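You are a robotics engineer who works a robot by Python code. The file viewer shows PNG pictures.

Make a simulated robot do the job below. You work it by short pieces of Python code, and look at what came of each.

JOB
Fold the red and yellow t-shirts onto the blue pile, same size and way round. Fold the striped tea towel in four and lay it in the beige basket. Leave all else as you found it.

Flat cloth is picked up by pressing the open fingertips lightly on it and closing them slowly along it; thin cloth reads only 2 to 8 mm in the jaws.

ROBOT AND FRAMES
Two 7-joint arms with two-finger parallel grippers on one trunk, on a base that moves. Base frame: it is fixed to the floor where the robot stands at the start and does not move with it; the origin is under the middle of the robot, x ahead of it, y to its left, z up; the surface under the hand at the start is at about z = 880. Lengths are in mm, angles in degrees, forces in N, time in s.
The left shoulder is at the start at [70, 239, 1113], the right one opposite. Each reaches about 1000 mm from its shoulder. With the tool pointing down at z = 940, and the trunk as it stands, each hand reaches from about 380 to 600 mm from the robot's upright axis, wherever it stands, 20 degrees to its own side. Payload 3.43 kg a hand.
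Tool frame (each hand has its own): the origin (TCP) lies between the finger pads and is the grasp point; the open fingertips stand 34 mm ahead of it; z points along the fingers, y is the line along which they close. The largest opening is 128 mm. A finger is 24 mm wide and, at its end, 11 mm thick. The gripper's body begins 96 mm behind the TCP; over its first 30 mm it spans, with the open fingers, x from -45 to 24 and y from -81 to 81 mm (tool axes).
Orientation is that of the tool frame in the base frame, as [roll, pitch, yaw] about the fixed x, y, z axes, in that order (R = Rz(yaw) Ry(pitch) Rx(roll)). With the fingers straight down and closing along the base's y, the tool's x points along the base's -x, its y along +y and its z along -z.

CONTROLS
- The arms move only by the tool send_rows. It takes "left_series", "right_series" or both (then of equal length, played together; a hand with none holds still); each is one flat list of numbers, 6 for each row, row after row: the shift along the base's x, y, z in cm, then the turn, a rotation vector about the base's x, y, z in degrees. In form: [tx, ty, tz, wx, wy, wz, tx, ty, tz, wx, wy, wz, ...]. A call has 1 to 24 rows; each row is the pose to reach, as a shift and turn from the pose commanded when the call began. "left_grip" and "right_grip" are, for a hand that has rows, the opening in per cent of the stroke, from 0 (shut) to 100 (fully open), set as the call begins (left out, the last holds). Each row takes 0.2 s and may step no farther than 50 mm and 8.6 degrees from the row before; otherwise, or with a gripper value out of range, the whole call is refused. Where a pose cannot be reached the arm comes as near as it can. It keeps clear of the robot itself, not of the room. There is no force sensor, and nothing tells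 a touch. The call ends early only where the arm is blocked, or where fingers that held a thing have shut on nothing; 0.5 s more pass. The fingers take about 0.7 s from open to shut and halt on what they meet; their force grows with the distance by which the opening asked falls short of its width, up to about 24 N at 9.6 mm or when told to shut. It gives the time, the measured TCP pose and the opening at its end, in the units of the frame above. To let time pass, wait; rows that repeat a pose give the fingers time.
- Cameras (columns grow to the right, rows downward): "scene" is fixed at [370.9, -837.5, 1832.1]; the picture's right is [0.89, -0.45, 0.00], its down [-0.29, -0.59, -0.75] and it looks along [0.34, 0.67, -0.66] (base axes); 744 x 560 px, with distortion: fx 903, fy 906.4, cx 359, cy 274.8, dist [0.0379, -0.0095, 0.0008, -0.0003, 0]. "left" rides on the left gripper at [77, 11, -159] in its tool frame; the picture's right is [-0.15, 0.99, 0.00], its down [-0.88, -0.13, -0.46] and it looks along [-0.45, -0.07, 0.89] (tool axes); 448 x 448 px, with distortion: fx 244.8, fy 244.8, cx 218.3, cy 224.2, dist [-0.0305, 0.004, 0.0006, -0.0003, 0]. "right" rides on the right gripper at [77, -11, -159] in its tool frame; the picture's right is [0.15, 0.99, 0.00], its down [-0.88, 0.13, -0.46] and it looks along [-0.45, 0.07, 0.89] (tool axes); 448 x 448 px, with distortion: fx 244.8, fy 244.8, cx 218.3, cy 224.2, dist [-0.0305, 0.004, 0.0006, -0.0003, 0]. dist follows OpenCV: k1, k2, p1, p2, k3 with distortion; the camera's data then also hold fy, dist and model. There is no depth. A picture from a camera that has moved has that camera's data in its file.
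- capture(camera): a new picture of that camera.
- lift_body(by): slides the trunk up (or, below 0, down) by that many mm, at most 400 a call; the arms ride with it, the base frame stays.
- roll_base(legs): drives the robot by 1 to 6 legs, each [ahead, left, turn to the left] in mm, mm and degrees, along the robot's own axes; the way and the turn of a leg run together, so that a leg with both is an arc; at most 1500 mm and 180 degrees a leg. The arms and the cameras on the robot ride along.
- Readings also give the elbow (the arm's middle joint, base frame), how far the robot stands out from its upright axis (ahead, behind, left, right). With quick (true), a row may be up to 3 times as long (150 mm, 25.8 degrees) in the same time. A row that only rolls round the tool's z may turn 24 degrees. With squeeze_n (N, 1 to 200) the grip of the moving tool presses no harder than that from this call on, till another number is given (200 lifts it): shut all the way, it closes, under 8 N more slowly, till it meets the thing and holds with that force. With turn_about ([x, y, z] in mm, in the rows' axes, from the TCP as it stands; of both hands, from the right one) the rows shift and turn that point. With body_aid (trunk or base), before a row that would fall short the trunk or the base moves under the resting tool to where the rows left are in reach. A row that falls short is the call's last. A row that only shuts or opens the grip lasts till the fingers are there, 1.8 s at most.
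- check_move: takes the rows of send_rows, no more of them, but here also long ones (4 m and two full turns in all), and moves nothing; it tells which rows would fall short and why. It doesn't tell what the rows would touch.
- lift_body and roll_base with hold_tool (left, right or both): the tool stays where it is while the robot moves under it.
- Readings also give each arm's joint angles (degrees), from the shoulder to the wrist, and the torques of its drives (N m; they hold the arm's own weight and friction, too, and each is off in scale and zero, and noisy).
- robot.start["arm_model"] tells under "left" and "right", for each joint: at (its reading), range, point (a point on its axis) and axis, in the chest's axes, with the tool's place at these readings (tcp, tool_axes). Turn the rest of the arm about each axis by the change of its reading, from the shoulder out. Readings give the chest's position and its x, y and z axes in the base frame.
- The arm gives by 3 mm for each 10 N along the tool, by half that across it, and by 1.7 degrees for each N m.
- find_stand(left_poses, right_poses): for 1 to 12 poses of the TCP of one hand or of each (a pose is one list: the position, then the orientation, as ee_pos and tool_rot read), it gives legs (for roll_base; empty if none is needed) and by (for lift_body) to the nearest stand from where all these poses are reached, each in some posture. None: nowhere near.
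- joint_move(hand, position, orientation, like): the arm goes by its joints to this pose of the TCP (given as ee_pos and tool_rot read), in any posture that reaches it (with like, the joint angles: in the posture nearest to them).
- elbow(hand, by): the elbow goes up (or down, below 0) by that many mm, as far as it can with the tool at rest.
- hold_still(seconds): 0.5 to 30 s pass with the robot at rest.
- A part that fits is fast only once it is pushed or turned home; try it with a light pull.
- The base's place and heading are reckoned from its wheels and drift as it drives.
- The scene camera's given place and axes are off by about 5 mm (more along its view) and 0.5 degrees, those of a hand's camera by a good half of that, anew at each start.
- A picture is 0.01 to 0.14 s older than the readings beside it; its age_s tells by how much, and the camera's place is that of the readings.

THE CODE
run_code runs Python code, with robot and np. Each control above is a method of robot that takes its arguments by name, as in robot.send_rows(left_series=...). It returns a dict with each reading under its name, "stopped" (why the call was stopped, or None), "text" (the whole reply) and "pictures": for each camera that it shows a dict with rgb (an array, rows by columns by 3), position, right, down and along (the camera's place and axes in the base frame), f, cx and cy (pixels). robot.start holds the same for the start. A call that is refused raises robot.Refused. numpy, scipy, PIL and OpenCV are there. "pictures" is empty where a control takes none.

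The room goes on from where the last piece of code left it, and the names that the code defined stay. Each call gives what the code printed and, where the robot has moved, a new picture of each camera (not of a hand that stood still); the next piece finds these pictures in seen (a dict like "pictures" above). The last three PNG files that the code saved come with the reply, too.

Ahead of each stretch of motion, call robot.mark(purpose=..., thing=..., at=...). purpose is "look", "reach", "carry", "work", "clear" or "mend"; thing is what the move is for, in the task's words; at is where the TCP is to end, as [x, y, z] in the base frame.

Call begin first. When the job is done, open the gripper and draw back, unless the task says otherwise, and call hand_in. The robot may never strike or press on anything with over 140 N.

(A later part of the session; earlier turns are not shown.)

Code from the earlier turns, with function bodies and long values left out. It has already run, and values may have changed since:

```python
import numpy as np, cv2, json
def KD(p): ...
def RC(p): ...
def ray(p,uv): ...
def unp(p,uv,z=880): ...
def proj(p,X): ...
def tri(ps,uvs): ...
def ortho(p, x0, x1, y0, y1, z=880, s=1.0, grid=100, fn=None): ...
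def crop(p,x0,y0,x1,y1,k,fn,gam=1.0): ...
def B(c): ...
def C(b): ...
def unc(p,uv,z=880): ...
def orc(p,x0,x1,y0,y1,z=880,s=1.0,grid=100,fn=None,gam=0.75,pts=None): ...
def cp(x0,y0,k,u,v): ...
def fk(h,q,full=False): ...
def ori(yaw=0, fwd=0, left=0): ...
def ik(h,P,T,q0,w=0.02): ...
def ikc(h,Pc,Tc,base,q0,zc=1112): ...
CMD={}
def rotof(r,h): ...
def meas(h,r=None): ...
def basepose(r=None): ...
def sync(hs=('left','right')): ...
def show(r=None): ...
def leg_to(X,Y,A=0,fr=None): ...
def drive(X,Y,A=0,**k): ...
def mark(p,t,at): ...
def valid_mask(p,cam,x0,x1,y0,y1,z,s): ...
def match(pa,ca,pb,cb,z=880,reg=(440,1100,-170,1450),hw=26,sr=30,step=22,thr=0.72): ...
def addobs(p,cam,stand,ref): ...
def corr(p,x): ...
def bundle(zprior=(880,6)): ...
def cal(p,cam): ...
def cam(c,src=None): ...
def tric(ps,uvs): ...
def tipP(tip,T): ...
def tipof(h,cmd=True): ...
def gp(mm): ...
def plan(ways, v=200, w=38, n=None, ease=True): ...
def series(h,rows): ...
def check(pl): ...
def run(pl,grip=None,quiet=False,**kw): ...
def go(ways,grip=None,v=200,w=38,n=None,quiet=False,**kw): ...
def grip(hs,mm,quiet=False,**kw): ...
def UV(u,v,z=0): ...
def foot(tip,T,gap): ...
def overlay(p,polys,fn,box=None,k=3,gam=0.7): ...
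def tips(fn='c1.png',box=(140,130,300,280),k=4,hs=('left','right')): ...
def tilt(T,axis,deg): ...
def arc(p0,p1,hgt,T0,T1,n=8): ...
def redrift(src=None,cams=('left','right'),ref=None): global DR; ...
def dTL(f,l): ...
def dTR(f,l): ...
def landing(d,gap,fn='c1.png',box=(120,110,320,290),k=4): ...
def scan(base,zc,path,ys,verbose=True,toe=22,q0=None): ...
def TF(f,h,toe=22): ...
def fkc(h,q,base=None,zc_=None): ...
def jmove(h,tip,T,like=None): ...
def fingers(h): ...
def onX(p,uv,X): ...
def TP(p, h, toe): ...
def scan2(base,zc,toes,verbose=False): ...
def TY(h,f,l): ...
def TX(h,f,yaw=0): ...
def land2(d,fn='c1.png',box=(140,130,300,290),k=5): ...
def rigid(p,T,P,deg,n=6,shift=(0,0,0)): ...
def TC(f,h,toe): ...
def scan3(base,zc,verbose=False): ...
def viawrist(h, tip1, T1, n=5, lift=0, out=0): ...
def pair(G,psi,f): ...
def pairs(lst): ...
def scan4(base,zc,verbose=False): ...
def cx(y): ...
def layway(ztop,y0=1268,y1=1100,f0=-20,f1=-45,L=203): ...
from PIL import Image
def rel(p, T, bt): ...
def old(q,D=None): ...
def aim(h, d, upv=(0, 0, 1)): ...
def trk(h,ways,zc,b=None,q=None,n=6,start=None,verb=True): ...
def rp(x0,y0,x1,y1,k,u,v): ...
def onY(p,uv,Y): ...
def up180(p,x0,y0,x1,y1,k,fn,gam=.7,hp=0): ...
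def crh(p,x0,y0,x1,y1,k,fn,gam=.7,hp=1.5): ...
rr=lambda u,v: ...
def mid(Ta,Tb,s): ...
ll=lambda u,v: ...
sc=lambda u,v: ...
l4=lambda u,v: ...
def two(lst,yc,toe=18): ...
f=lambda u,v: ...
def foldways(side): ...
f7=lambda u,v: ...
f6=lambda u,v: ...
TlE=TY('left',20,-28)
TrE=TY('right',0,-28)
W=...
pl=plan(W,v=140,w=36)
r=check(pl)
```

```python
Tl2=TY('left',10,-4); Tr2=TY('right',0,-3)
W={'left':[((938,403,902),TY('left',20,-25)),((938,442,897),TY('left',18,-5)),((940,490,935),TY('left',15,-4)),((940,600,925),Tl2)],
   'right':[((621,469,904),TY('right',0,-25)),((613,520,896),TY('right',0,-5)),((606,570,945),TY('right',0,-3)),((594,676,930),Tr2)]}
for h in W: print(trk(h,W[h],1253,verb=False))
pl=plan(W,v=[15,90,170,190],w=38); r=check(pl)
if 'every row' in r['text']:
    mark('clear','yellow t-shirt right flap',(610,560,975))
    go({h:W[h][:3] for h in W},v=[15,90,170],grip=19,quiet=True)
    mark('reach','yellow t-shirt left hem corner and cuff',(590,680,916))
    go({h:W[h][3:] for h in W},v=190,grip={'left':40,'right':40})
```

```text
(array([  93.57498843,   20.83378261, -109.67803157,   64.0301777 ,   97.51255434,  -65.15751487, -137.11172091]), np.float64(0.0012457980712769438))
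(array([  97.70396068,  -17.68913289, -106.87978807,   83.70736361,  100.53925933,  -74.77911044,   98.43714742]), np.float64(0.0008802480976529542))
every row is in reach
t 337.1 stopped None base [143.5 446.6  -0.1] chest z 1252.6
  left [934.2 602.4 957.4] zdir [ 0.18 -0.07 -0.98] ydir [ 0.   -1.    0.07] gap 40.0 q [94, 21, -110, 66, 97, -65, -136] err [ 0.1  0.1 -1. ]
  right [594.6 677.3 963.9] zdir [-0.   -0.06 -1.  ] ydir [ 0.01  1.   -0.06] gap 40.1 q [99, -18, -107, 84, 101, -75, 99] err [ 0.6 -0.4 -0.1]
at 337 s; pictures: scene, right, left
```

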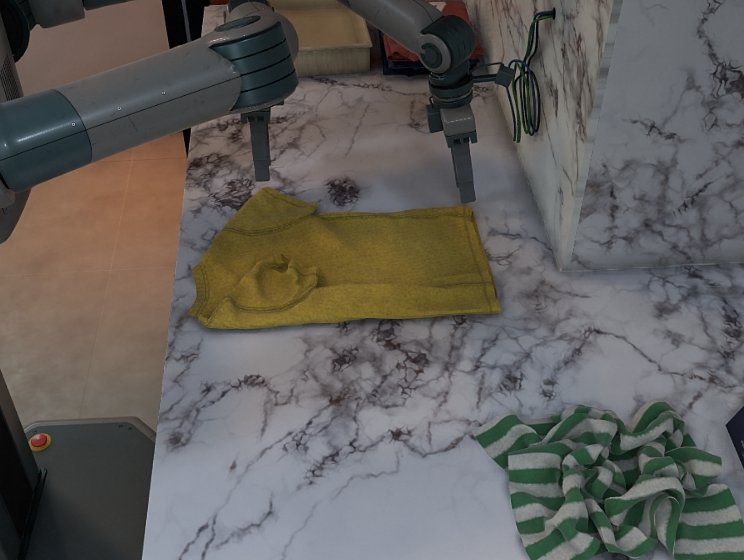

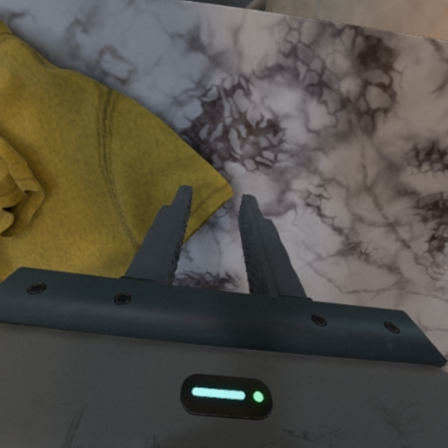

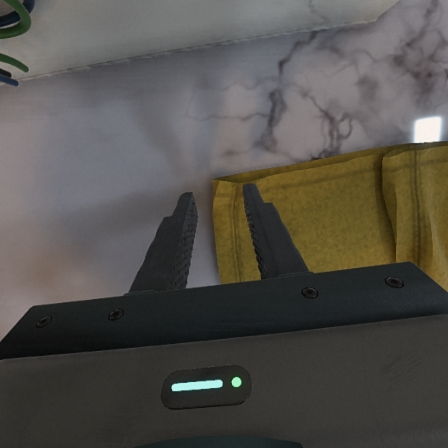

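```python
H9={k:cam(k) for k in seen}
orc(cam('scene'),440,1000,300,740,z=884,s=2,gam=.7,grid=50,fn='c1.png')
a=orc(cam('left'),880,1000,480,680,z=884,s=4,gam=.6,grid=20); b=orc(cam('right'),500,660,540,740,z=884,s=4,gam=.6,grid=20)
Image.fromarray(np.vstack([a,b])).save('c2.png')
```

```text
at 337 s; pictures: c1.png, c2.png
```

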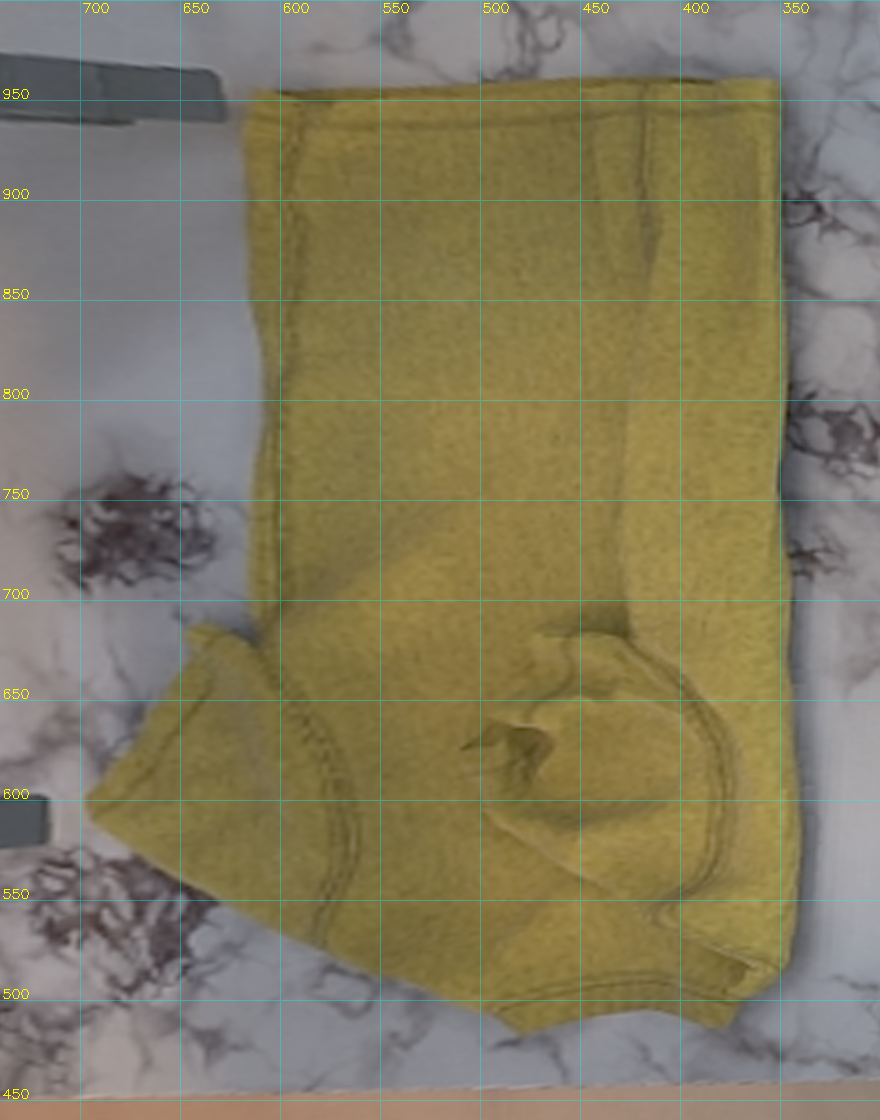

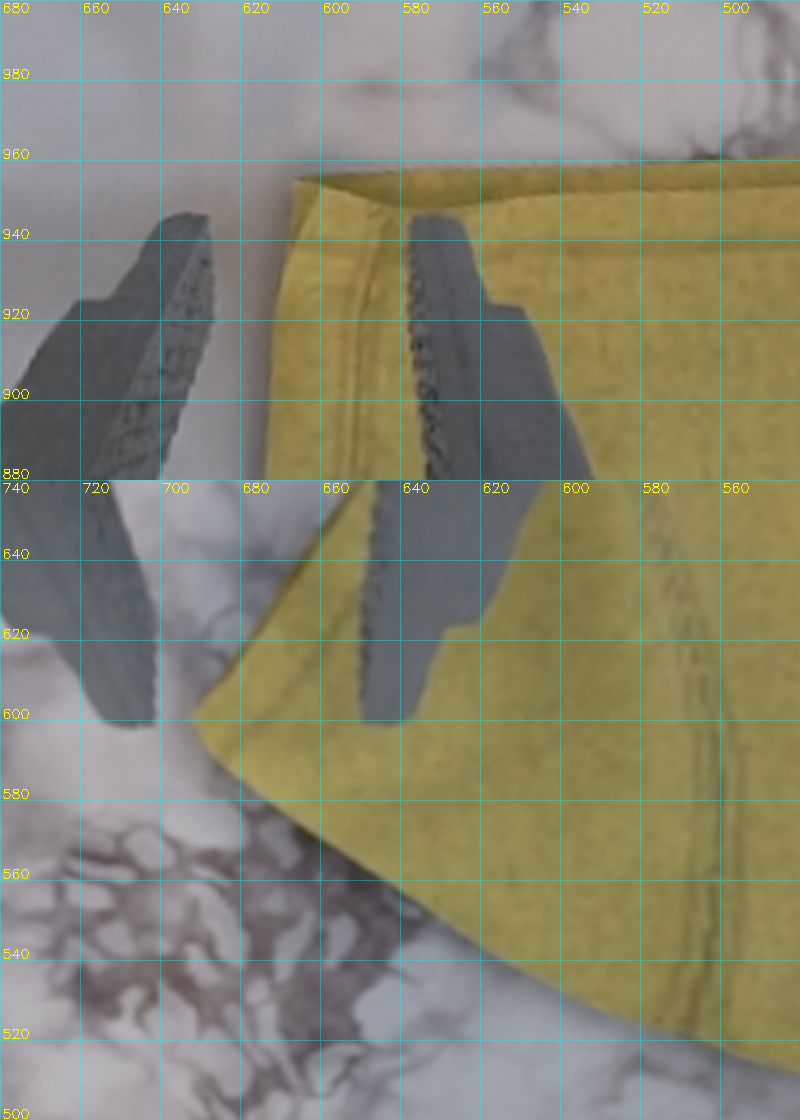

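```python
Tl2=TY('left',8,-4); Tr2=TY('right',0,-4)
tl=np.array([937,595,883.2]); tr=np.array([600,675,882.])
go({'left':[(tl,Tl2)],'right':[(tr,Tr2)]},v=70,grip={'left':36,'right':40})
grip(['left','right'],0,squeeze_n=16)
```

```text
t 338.4 stopped None base [143.5 446.7  -0.1] chest z 1254.5
  left [932.5 598.2 917. ] zdir [ 0.14 -0.07 -0.99] ydir [ 0.01 -1.    0.07] gap 36.1 q [90, 20, -109, 62, 97, -64, -138] err [0.3 0.8 0.2]
  right [600.4 677.8 915.9] zdir [ 0.   -0.07 -1.  ] ydir [ 0.01  1.   -0.07] gap 40.1 q [95, -19, -111, 82, 98, -72, 99] err [ 0.4  0.4 -0. ]
t 340.7 stopped None base [143.5 446.6  -0.1] chest z 1254.3
  left [932.1 598.  916.9] zdir [ 0.14 -0.07 -0.99] ydir [ 0.01 -1.    0.07] gap 3.0 q [90, 19, -109, 62, 97, -64, -138] err [-0.2  0.7  0.1]
  right [600.1 678.  915.8] zdir [ 0.   -0.08 -1.  ] ydir [ 0.01  1.   -0.08] gap 3.3 q [94, -20, -111, 81, 98, -73, 98] err [ 0.1  0.6 -0.1]
at 341 s; pictures: scene, right, left
```

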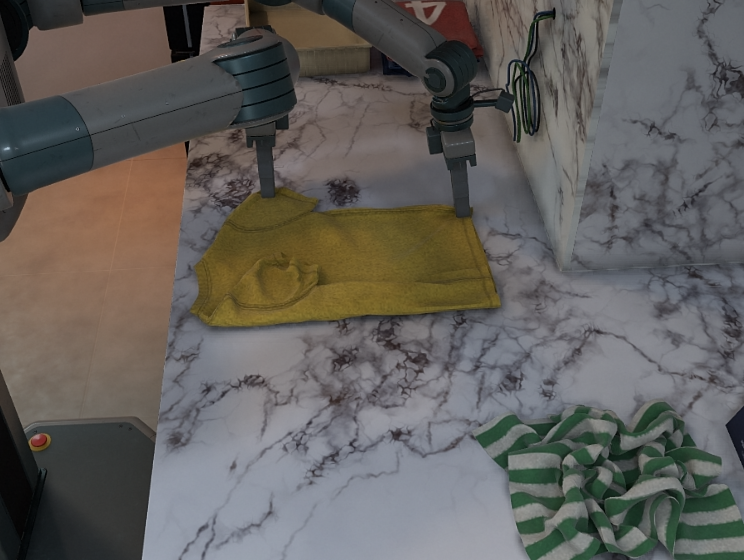

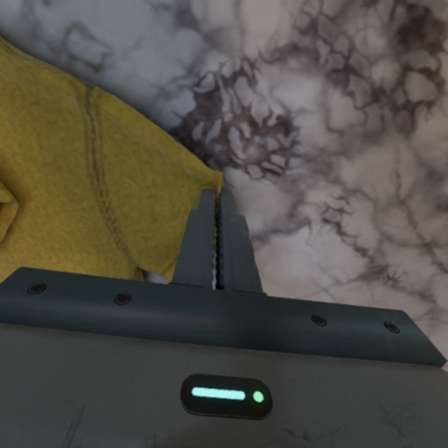

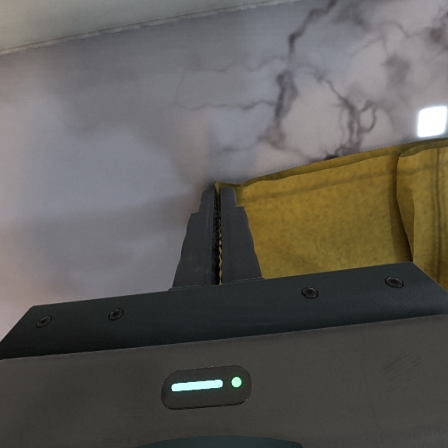

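```python
tips(box=(130,100,330,290),k=4)
orc(cam('scene'),440,1000,300,740,z=884,s=2,gam=.7,grid=50,fn='c2.png')
```

```text
at 341 s; pictures: c1.png, c2.png
```

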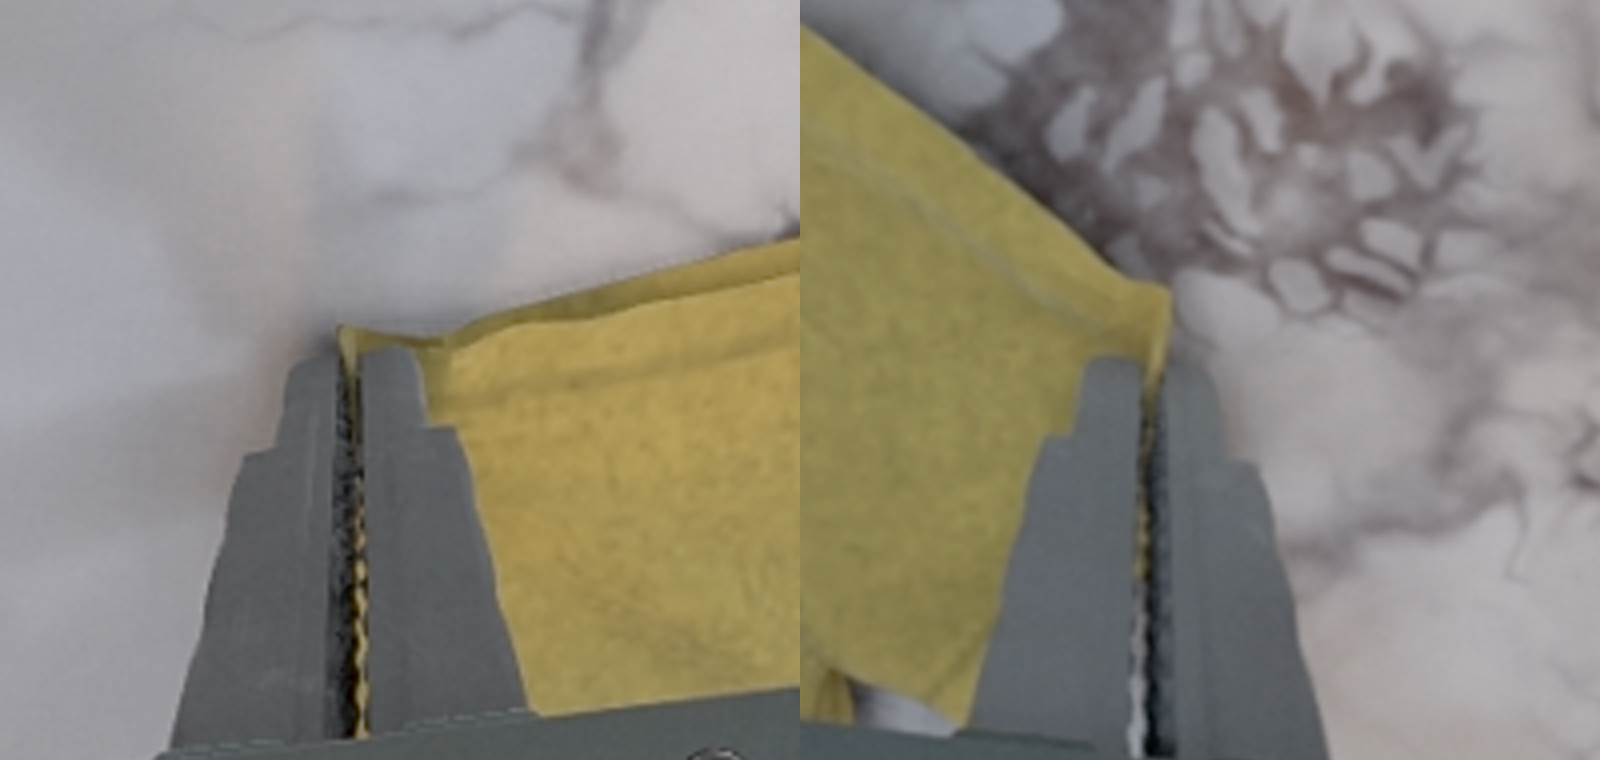

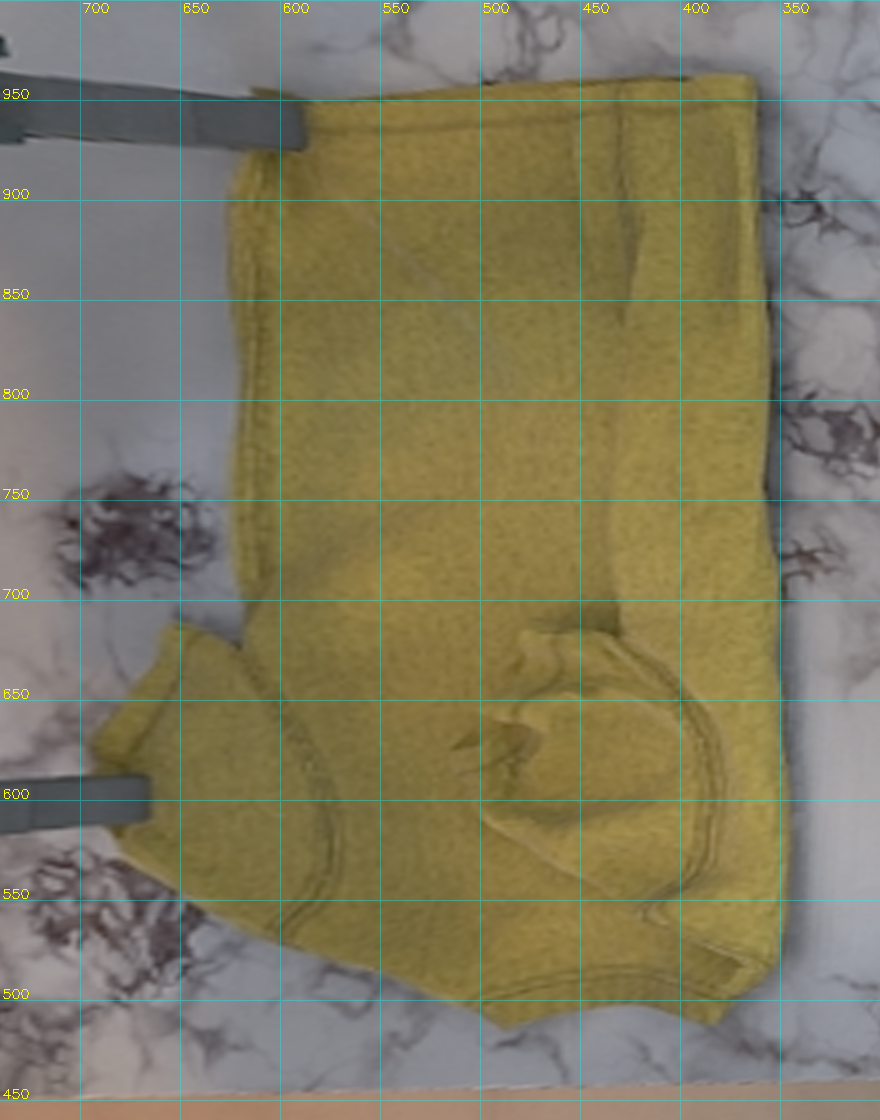

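```python
TlE=TY('left',12,26); TrE=TY('right',0,28)
W={'left':[((938,592,900),Tl2),((938,578,917),TY('left',9,4)),((938,555,917),TY('left',10,13)),((938,536,907),TY('left',11,21)),((938,527,898),TlE)],
   'right':[((610,662,925),Tr2),((617,595,975),TY('right',0,4)),((618,515,970),TY('right',0,14)),((617,452,940),TY('right',0,23)),((615,421,908),TrE)]}
for h in W: print(trk(h,W[h],1253,verb=False))
pl=plan(W,v=[100,140,140,140,120],w=36); r=check(pl)
mark('work','yellow t-shirt: fold the left side in',(615,405,938))
if 'every row' in r['text']: run(pl,grip=0,squeeze_n=200)
```

```text
(array([  90.9172446 ,   -5.26257093, -121.79284003,   45.47189439,   87.32098614,  -80.42038523, -129.56195221]), np.float64(0.000792694741622955))
(array([  89.90922791,   37.15921227, -109.17107947,  124.05537348,   80.21173006,  -46.18649559,   87.74167588]), np.float64(0.0009750844027939357))
every row is in reach
t 344.7 stopped None base [143.5 446.6  -0.1] chest z 1249.4
  left [930.7 513.4 926.8] zdir [ 0.21  0.43 -0.88] ydir [-0.   -0.9  -0.44] gap 2.8 q [93, -4, -122, 48, 88, -80, -128] err [-0.2  0.9 -1.1]
  right [615.7 403.4 937.4] zdir [ 0.    0.47 -0.88] ydir [0.   0.88 0.47] gap 3.0 q [91, 38, -109, 125, 80, -47, 89] err [ 0.7 -1.6 -0.6]
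at 345 s; pictures: scene, right, left
```

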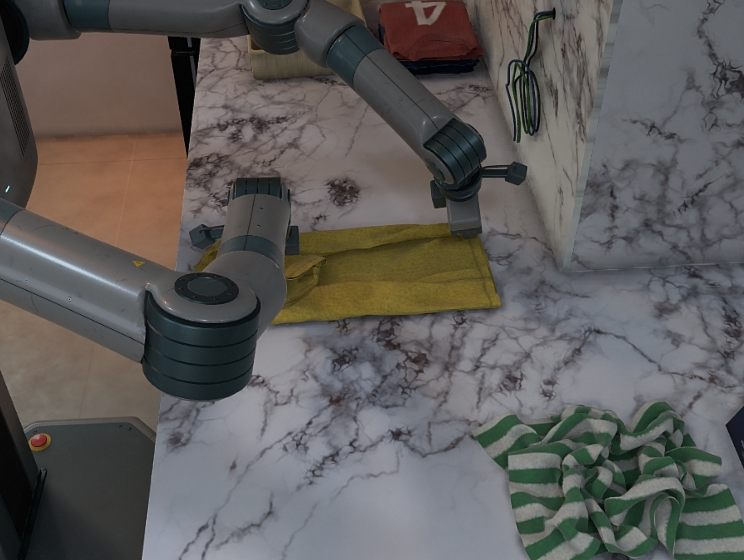

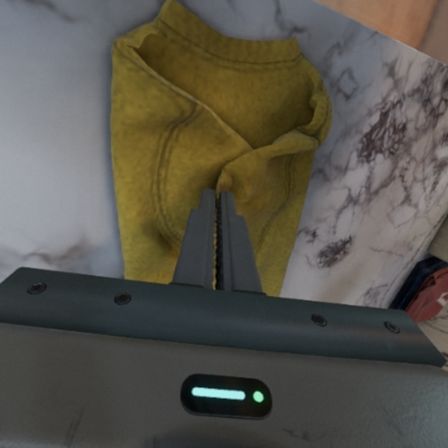

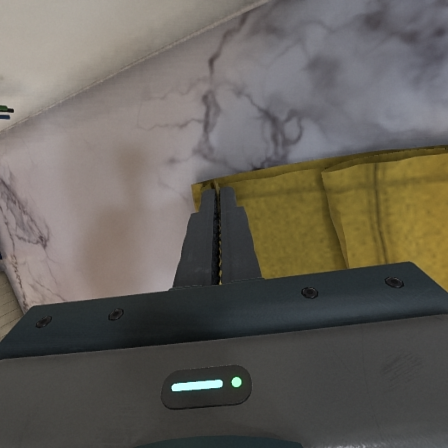

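```python
orc(cam('scene'),440,1000,300,640,z=886,s=2,gam=.7,grid=50,fn='c1.png')
a=orc(cam('left'),860,1000,320,620,z=886,s=3,gam=.6,grid=20); b=orc(cam('right'),450,680,320,620,z=886,s=3,gam=.6,grid=20)
Image.fromarray(np.vstack([a,b])).save('c2.png')
```

```text
at 345 s; pictures: c1.png, c2.png
```

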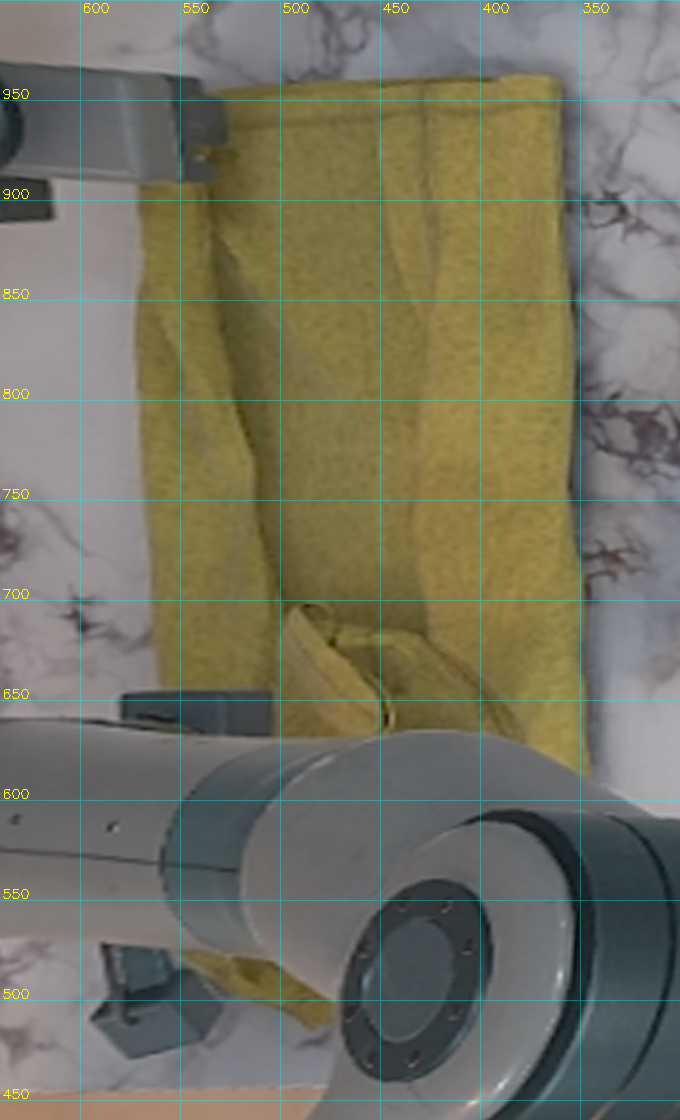

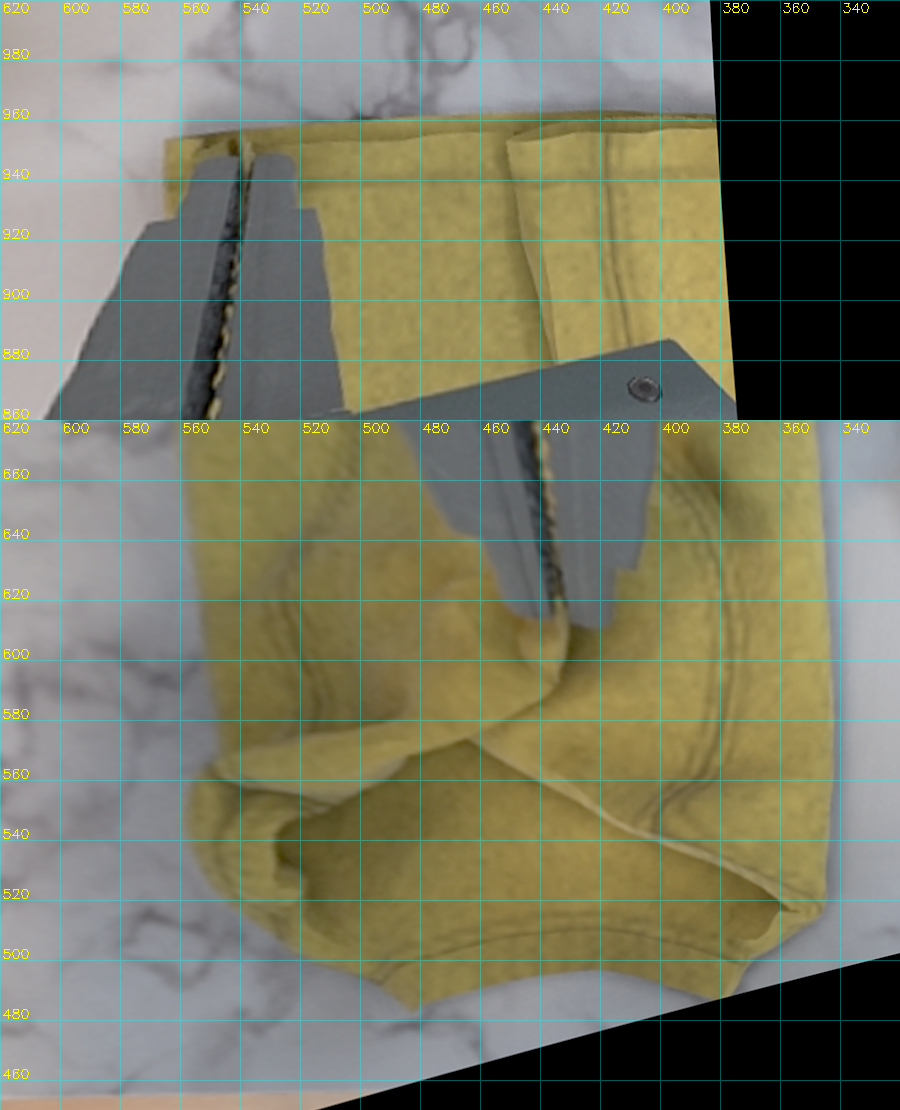

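```python
go({'left':[((939,513,897),TlE)],'right':[((599,405,907),TrE)]},v=40)
```

```text
t 346.7 stopped None base [143.5 446.7  -0.1] chest z 1249.4
  left [931.7 499.3 925.4] zdir [ 0.21  0.43 -0.88] ydir [ 0.   -0.9  -0.44] gap 2.8 q [92, -6, -122, 45, 88, -81, -129] err [-0.2  0.9 -1.5]
  right [599.5 388.8 936.3] zdir [-0.    0.47 -0.88] ydir [0.   0.88 0.47] gap 3.0 q [90, 40, -109, 128, 78, -47, 90] err [ 0.5 -0.2 -0.7]
at 347 s; pictures: scene, right, left
```

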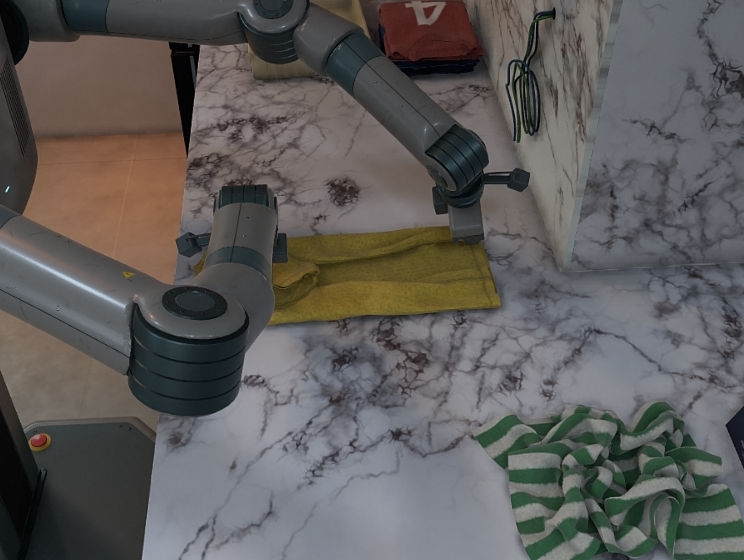

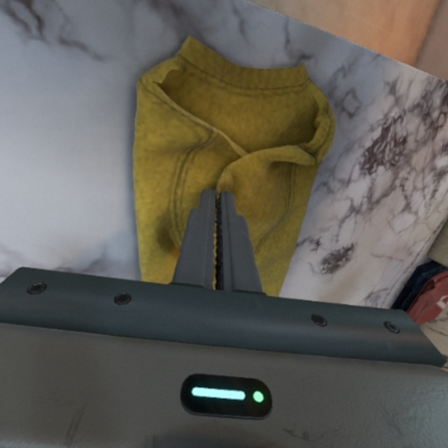

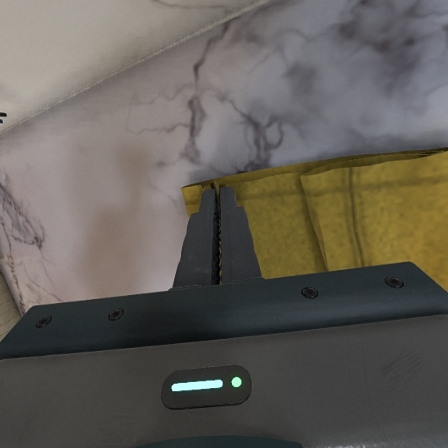

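```python
orc(cam('scene'),440,1000,300,640,z=888,s=2,gam=.7,grid=50,fn='c1.png')
a=orc(cam('left'),860,1000,320,620,z=888,s=3,gam=.6,grid=20); b=orc(cam('right'),450,680,320,620,z=888,s=3,gam=.6,grid=20)
Image.fromarray(np.vstack([a,b])).save('c2.png')
```

```text
at 347 s; pictures: c1.png, c2.png
```

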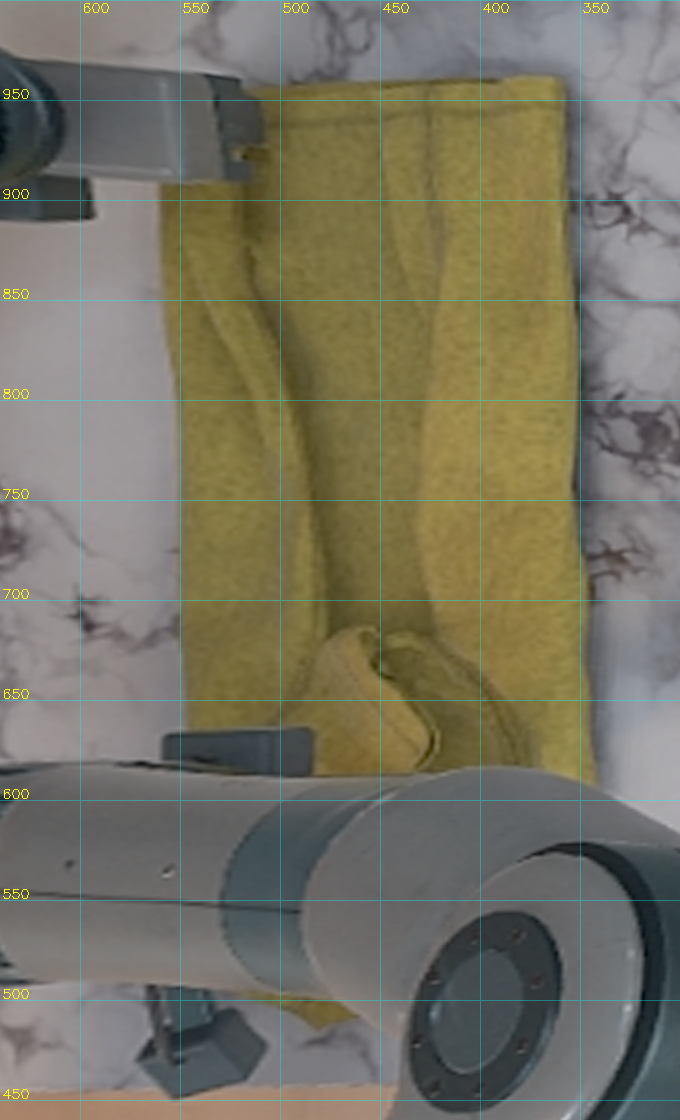

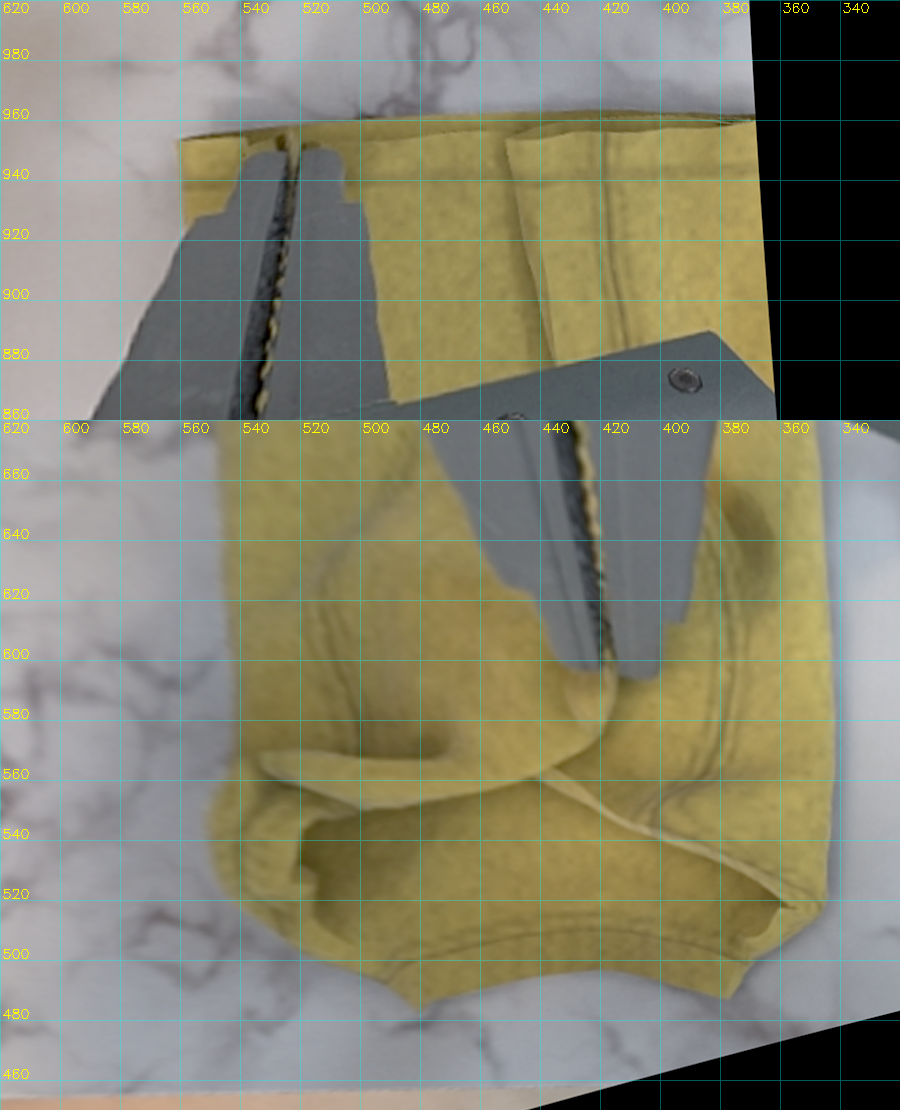

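```python
W={'left':[((939,508,902),TY('left',12,23)),((939,472,897.5),TY('left',12,5)),((938,475,940),tilt(TY('left',8,0),[0,0,1],15))],
   'right':[((599,400,909),TY('right',0,25)),((594,356,906),TY('right',0,5)),((600,350,965),TY('right',0,0))]}
for h in W: print(trk(h,W[h],1250,verb=False))
mark('clear','yellow t-shirt left flap',(600,350,1000))
go(W,v=[15,90,150],grip=19)
```

```text
(array([  93.62958325,    2.61243909, -109.5662766 ,   49.36353534,   98.6097206 ,  -74.08911076, -118.74948547]), np.float64(0.0015585139675790257))
(array([ 105.11225325,   28.53786727, -111.27152528,  126.32052303,   92.9939369 ,  -71.00973114,   94.68034857]), np.float64(0.0005396346564867285))
t 348.9 stopped None base [143.5 446.7  -0.1] chest z 1248.8
  left [933.4 474.8 972.2] zdir [ 0.13  0.04 -0.99] ydir [ 0.26 -0.97 -0.  ] gap 18.8 q [95, 4, -110, 52, 99, -74, -117] err [-0.   1.  -1.5]
  right [600.  350.4 997.9] zdir [-0.  0. -1.] ydir [0. 1. 0.] gap 19.0 q [106, 28, -111, 127, 93, -71, 96] err [-0.   0.4 -1.1]
at 349 s; pictures: scene, right, left
```

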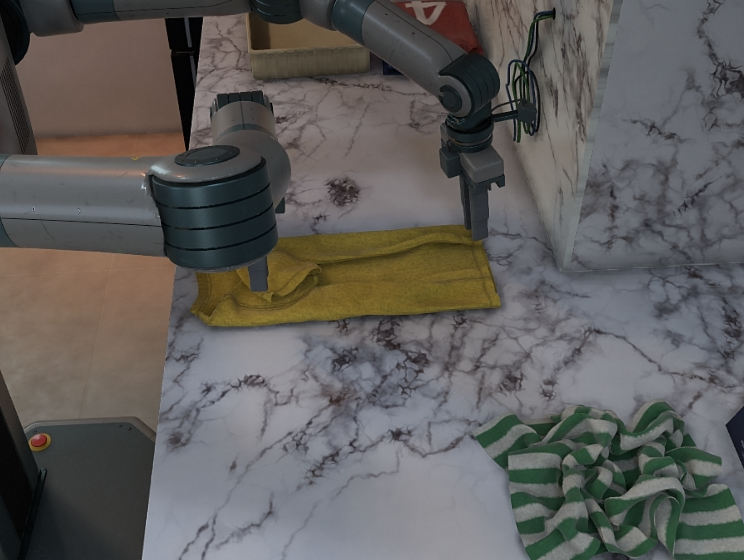

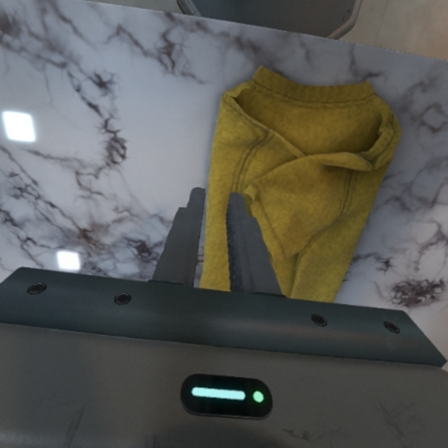

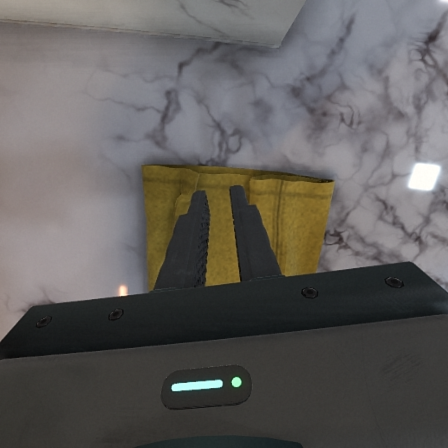

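```python
H10={k:cam(k) for k in seen}
up180(seen['right'],170,0,448,290,4,'c1.png',.6,hp=1.2)
crh(seen['scene'],170,170,530,380,4,'c2.png',hp=1.0)
```

```text
at 349 s; pictures: c1.png, c2.png
```

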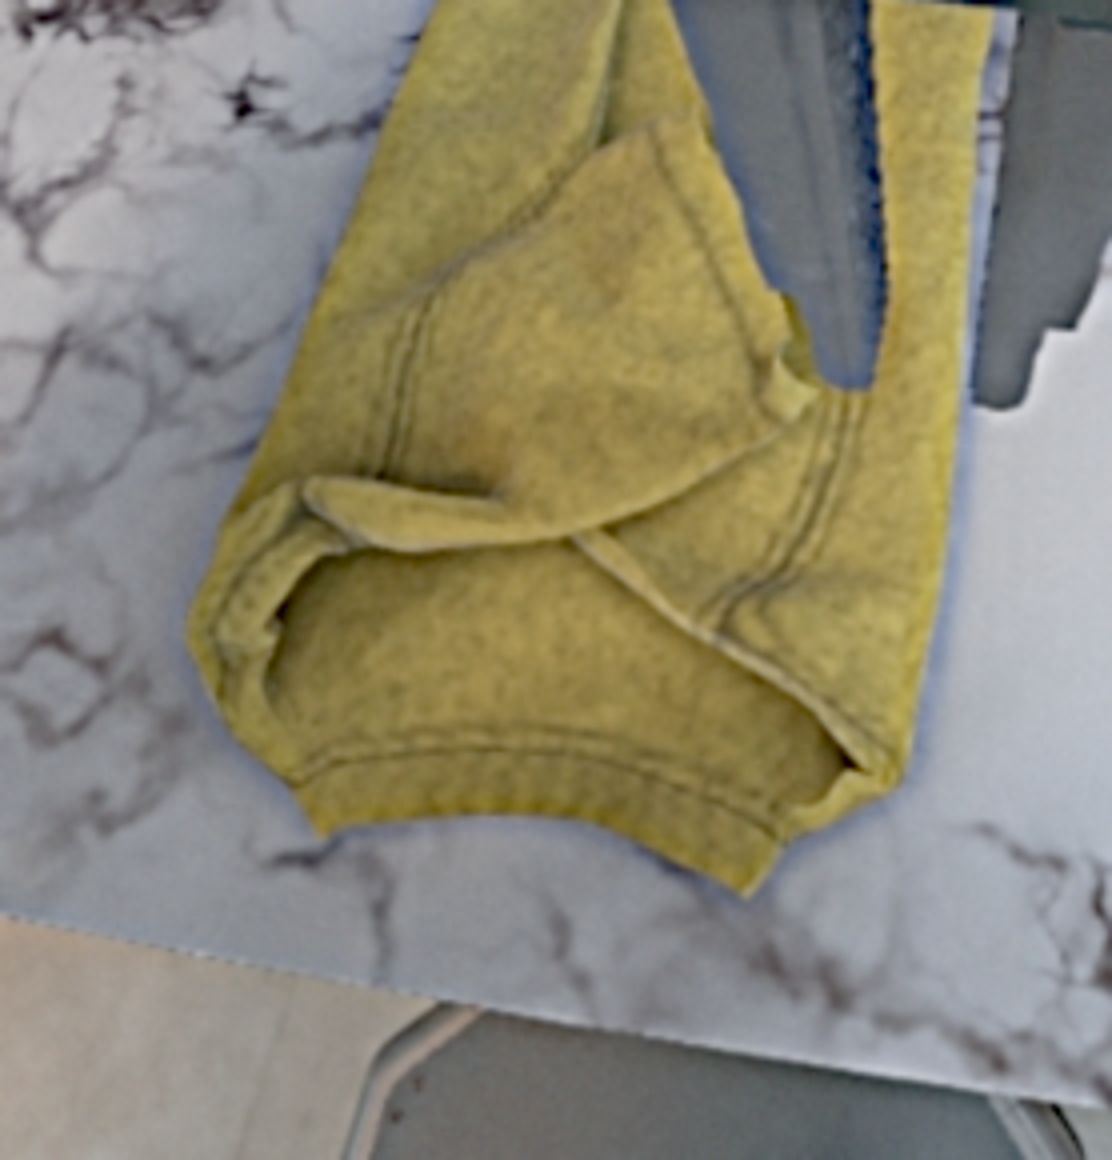

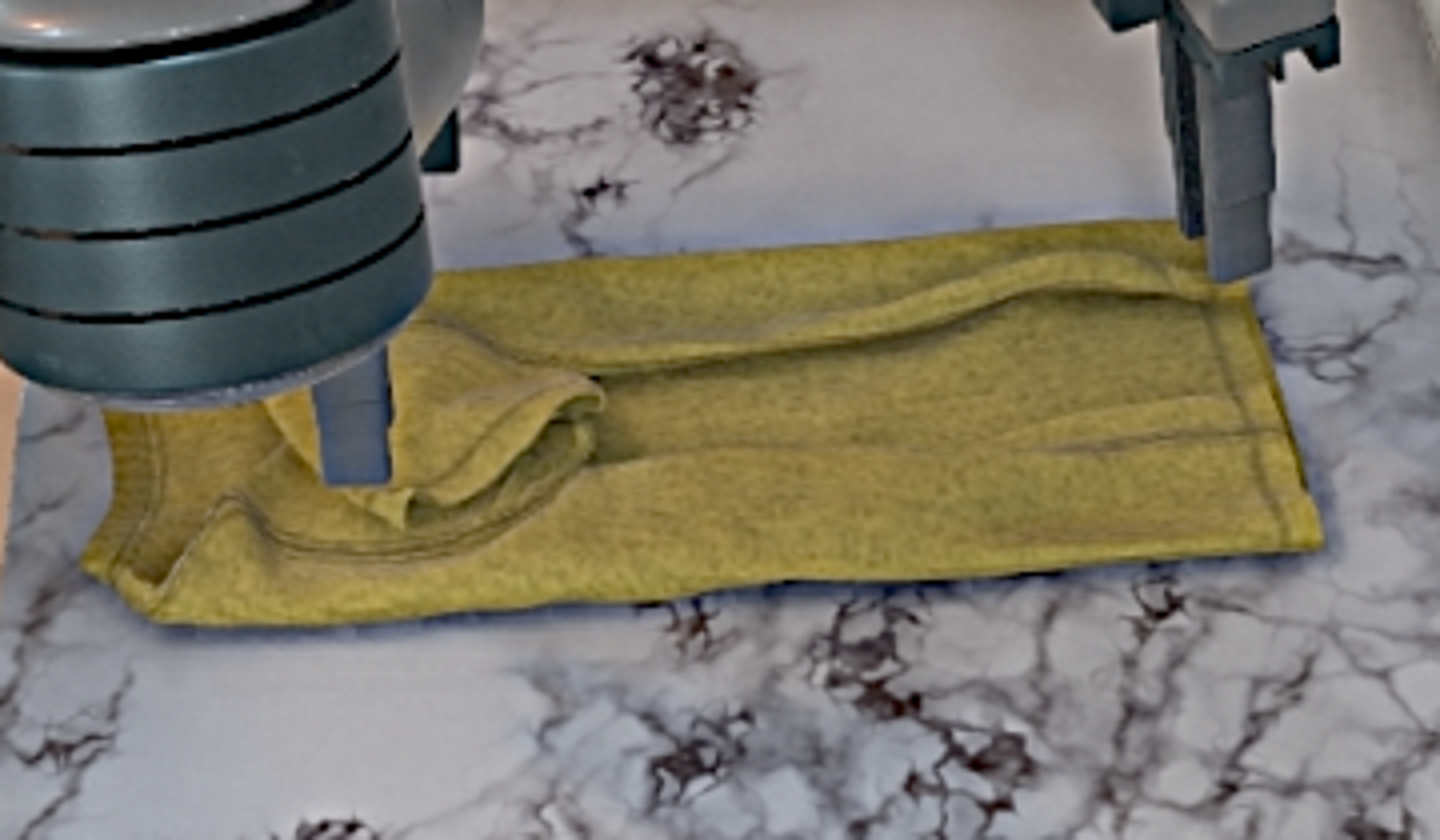

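```python
R=H10['right'];L=H10['left'];S=H10['scene']; f=lambda u,v:rp(170,0,448,290,4,u,v)
for n,a in [('peak',(305,487)),('bulge',(190,635)),('edge',(420,550)),('arm',(380,470)),('ntipL',(325,835)),('ntipR',(748,897))]:
    print(n,[unc(R,f(*a),z).round(0) for z in (885,900,915)])
print(unc(L,(143,165),884),unc(L,(334,181),884))
orc(L,820,1000,330,600,z=885,s=4,gam=.6,grid=20,fn='c1.png')
crh(seen['left'],120,140,350,295,5,'c2.png',.55,hp=1.2)
```

```text
peak [array([563., 523., 885.]), array([561., 513., 900.]), array([559., 503., 915.])]
bulge [array([521., 537., 885.]), array([521., 526., 900.]), array([521., 515., 915.])]
edge [array([552., 484., 885.]), array([550., 476., 900.]), array([549., 468., 915.])]
arm [array([571., 503., 885.]), array([569., 494., 900.]), array([566., 485., 915.])]
ntipL [array([483., 482., 885.]), array([485., 474., 900.]), array([488., 467., 915.])]
ntipR [array([487., 377., 885.]), array([489., 375., 900.]), array([491., 373., 915.])]
[953.16183527 561.21037698 884.        ] [960.32092284 362.29836205 884.        ]
at 349 s; pictures: c1.png, c2.png
```

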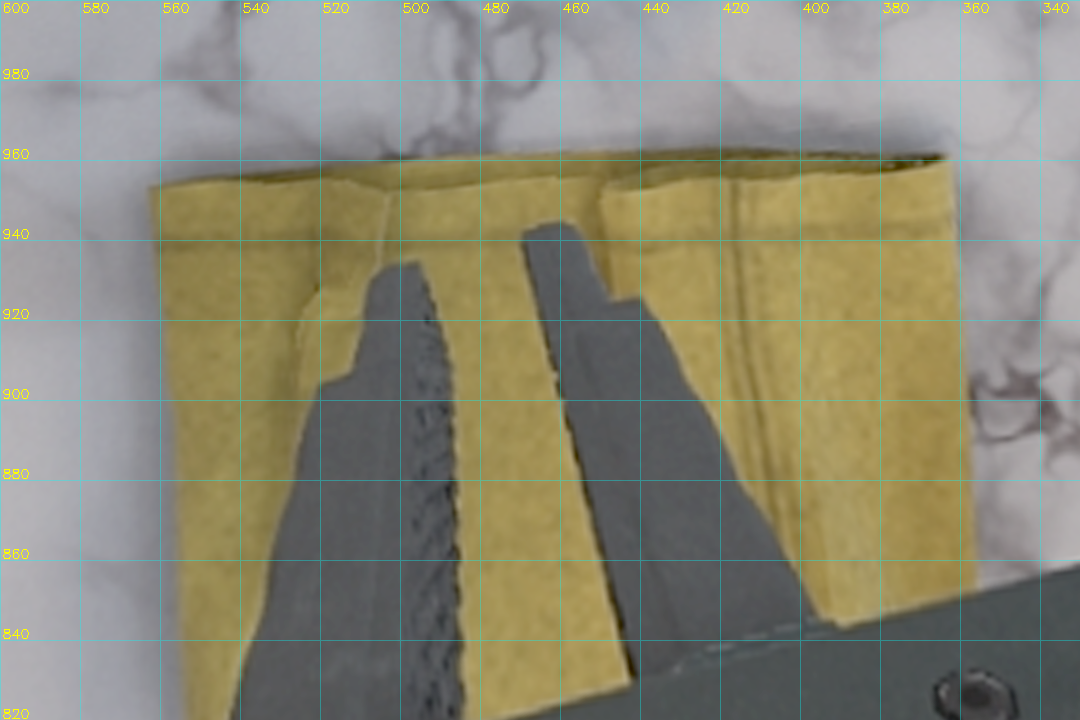

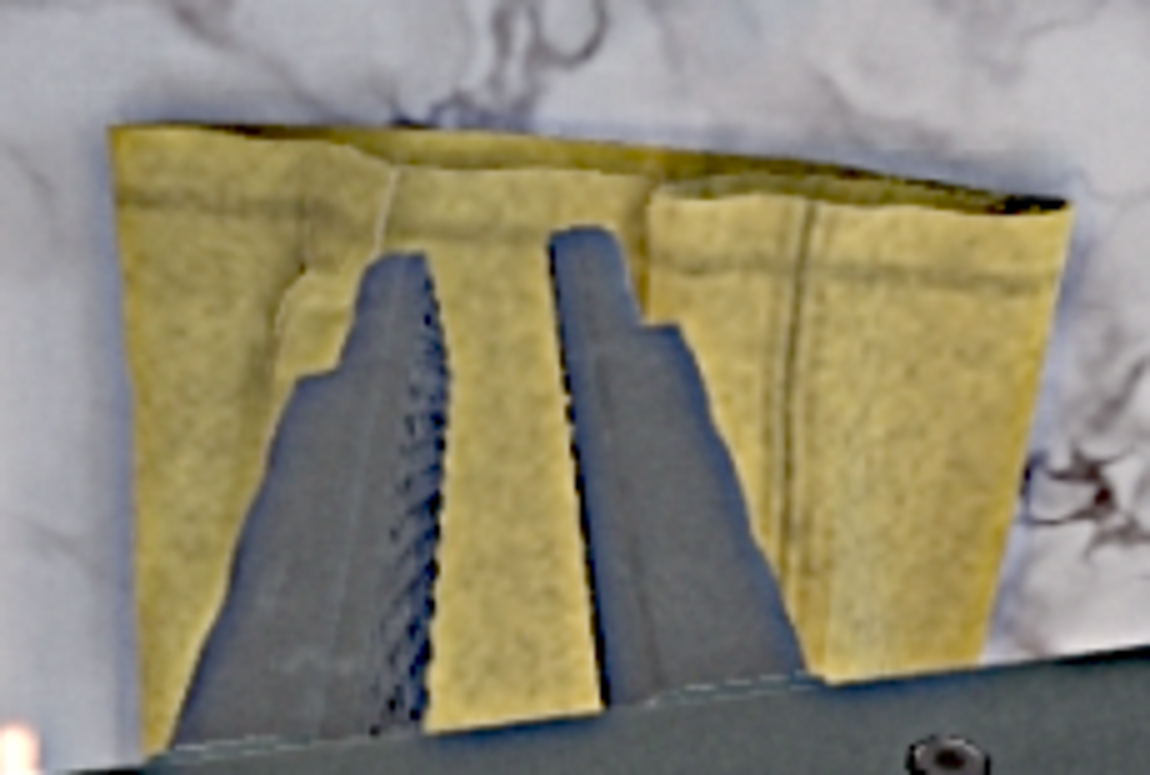

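```python
ThL=TF(0,'left',12); ThR=TF(0,'right',12)
for f_ in (3,0,-3):
    print(f_,trk('left',[((942,529,883),TF(f_,'left',12))],1249,verb=False)[1],trk('right',[((942,393,883),TF(f_,'right',12))],1249,verb=False)[1])
Ts=tilt(TY('right',6,-8),[0,0,1],10)
W={'right':[((606,470,950),Ts),((600,508,903),Ts),((545,500,897),Ts),((528,496,900),Ts),((540,480,955),Ts)]}
T0=CMD['left'][1]
W['left']=[((938,495,940),mid(T0,ThL,.4)),((938,515,938),mid(T0,ThL,.7)),((938,529,930),ThL),((938,529,927),ThL),((938,529,925),ThL)]
for h in W: print(trk(h,W[h],1249,verb=False))
pl=plan(W,v=[170,120,80,80,150],w=42); r=check(pl)
mark('work','yellow t-shirt: smooth the left shoulder down',(540,498,931))
if 'every row' in r['text']: run(pl,grip={'left':38})
```

```text
3 0.0036173185829296746 0.017741048030908618
0 0.0035946578043197946 0.024465655760626447
-3 0.0037467395567399113 0.047133818983637936
(array([ 105.06605245,    1.57387041, -108.53145012,  124.39795401,   89.89802615,  -76.17418743,  110.18271889]), np.float64(0.0005942689087919161))
(array([  90.39165546,   11.01503749, -106.06876955,   44.75051181,  112.39425791,  -73.0407193 ,  -59.89488364]), np.float64(0.0011374143108855363))
every row is in reach
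t 353.2 stopped None base [143.5 446.6  -0.1] chest z 1250.4
  left [938.  536.6 957. ] zdir [ 0.   -0.21 -0.98] ydir [1. 0. 0.] gap 37.8 q [91, 12, -106, 47, 112, -72, -58] err [-0.   0.5 -1.3]
  right [535.5 484.1 988.2] zdir [ 0.13 -0.12 -0.98] ydir [-0.17  0.98 -0.14] gap 19.0 q [105, 1, -108, 125, 90, -77, 112] err [-0.2  0.1 -0.3]
at 353 s; pictures: scene, right, left
```

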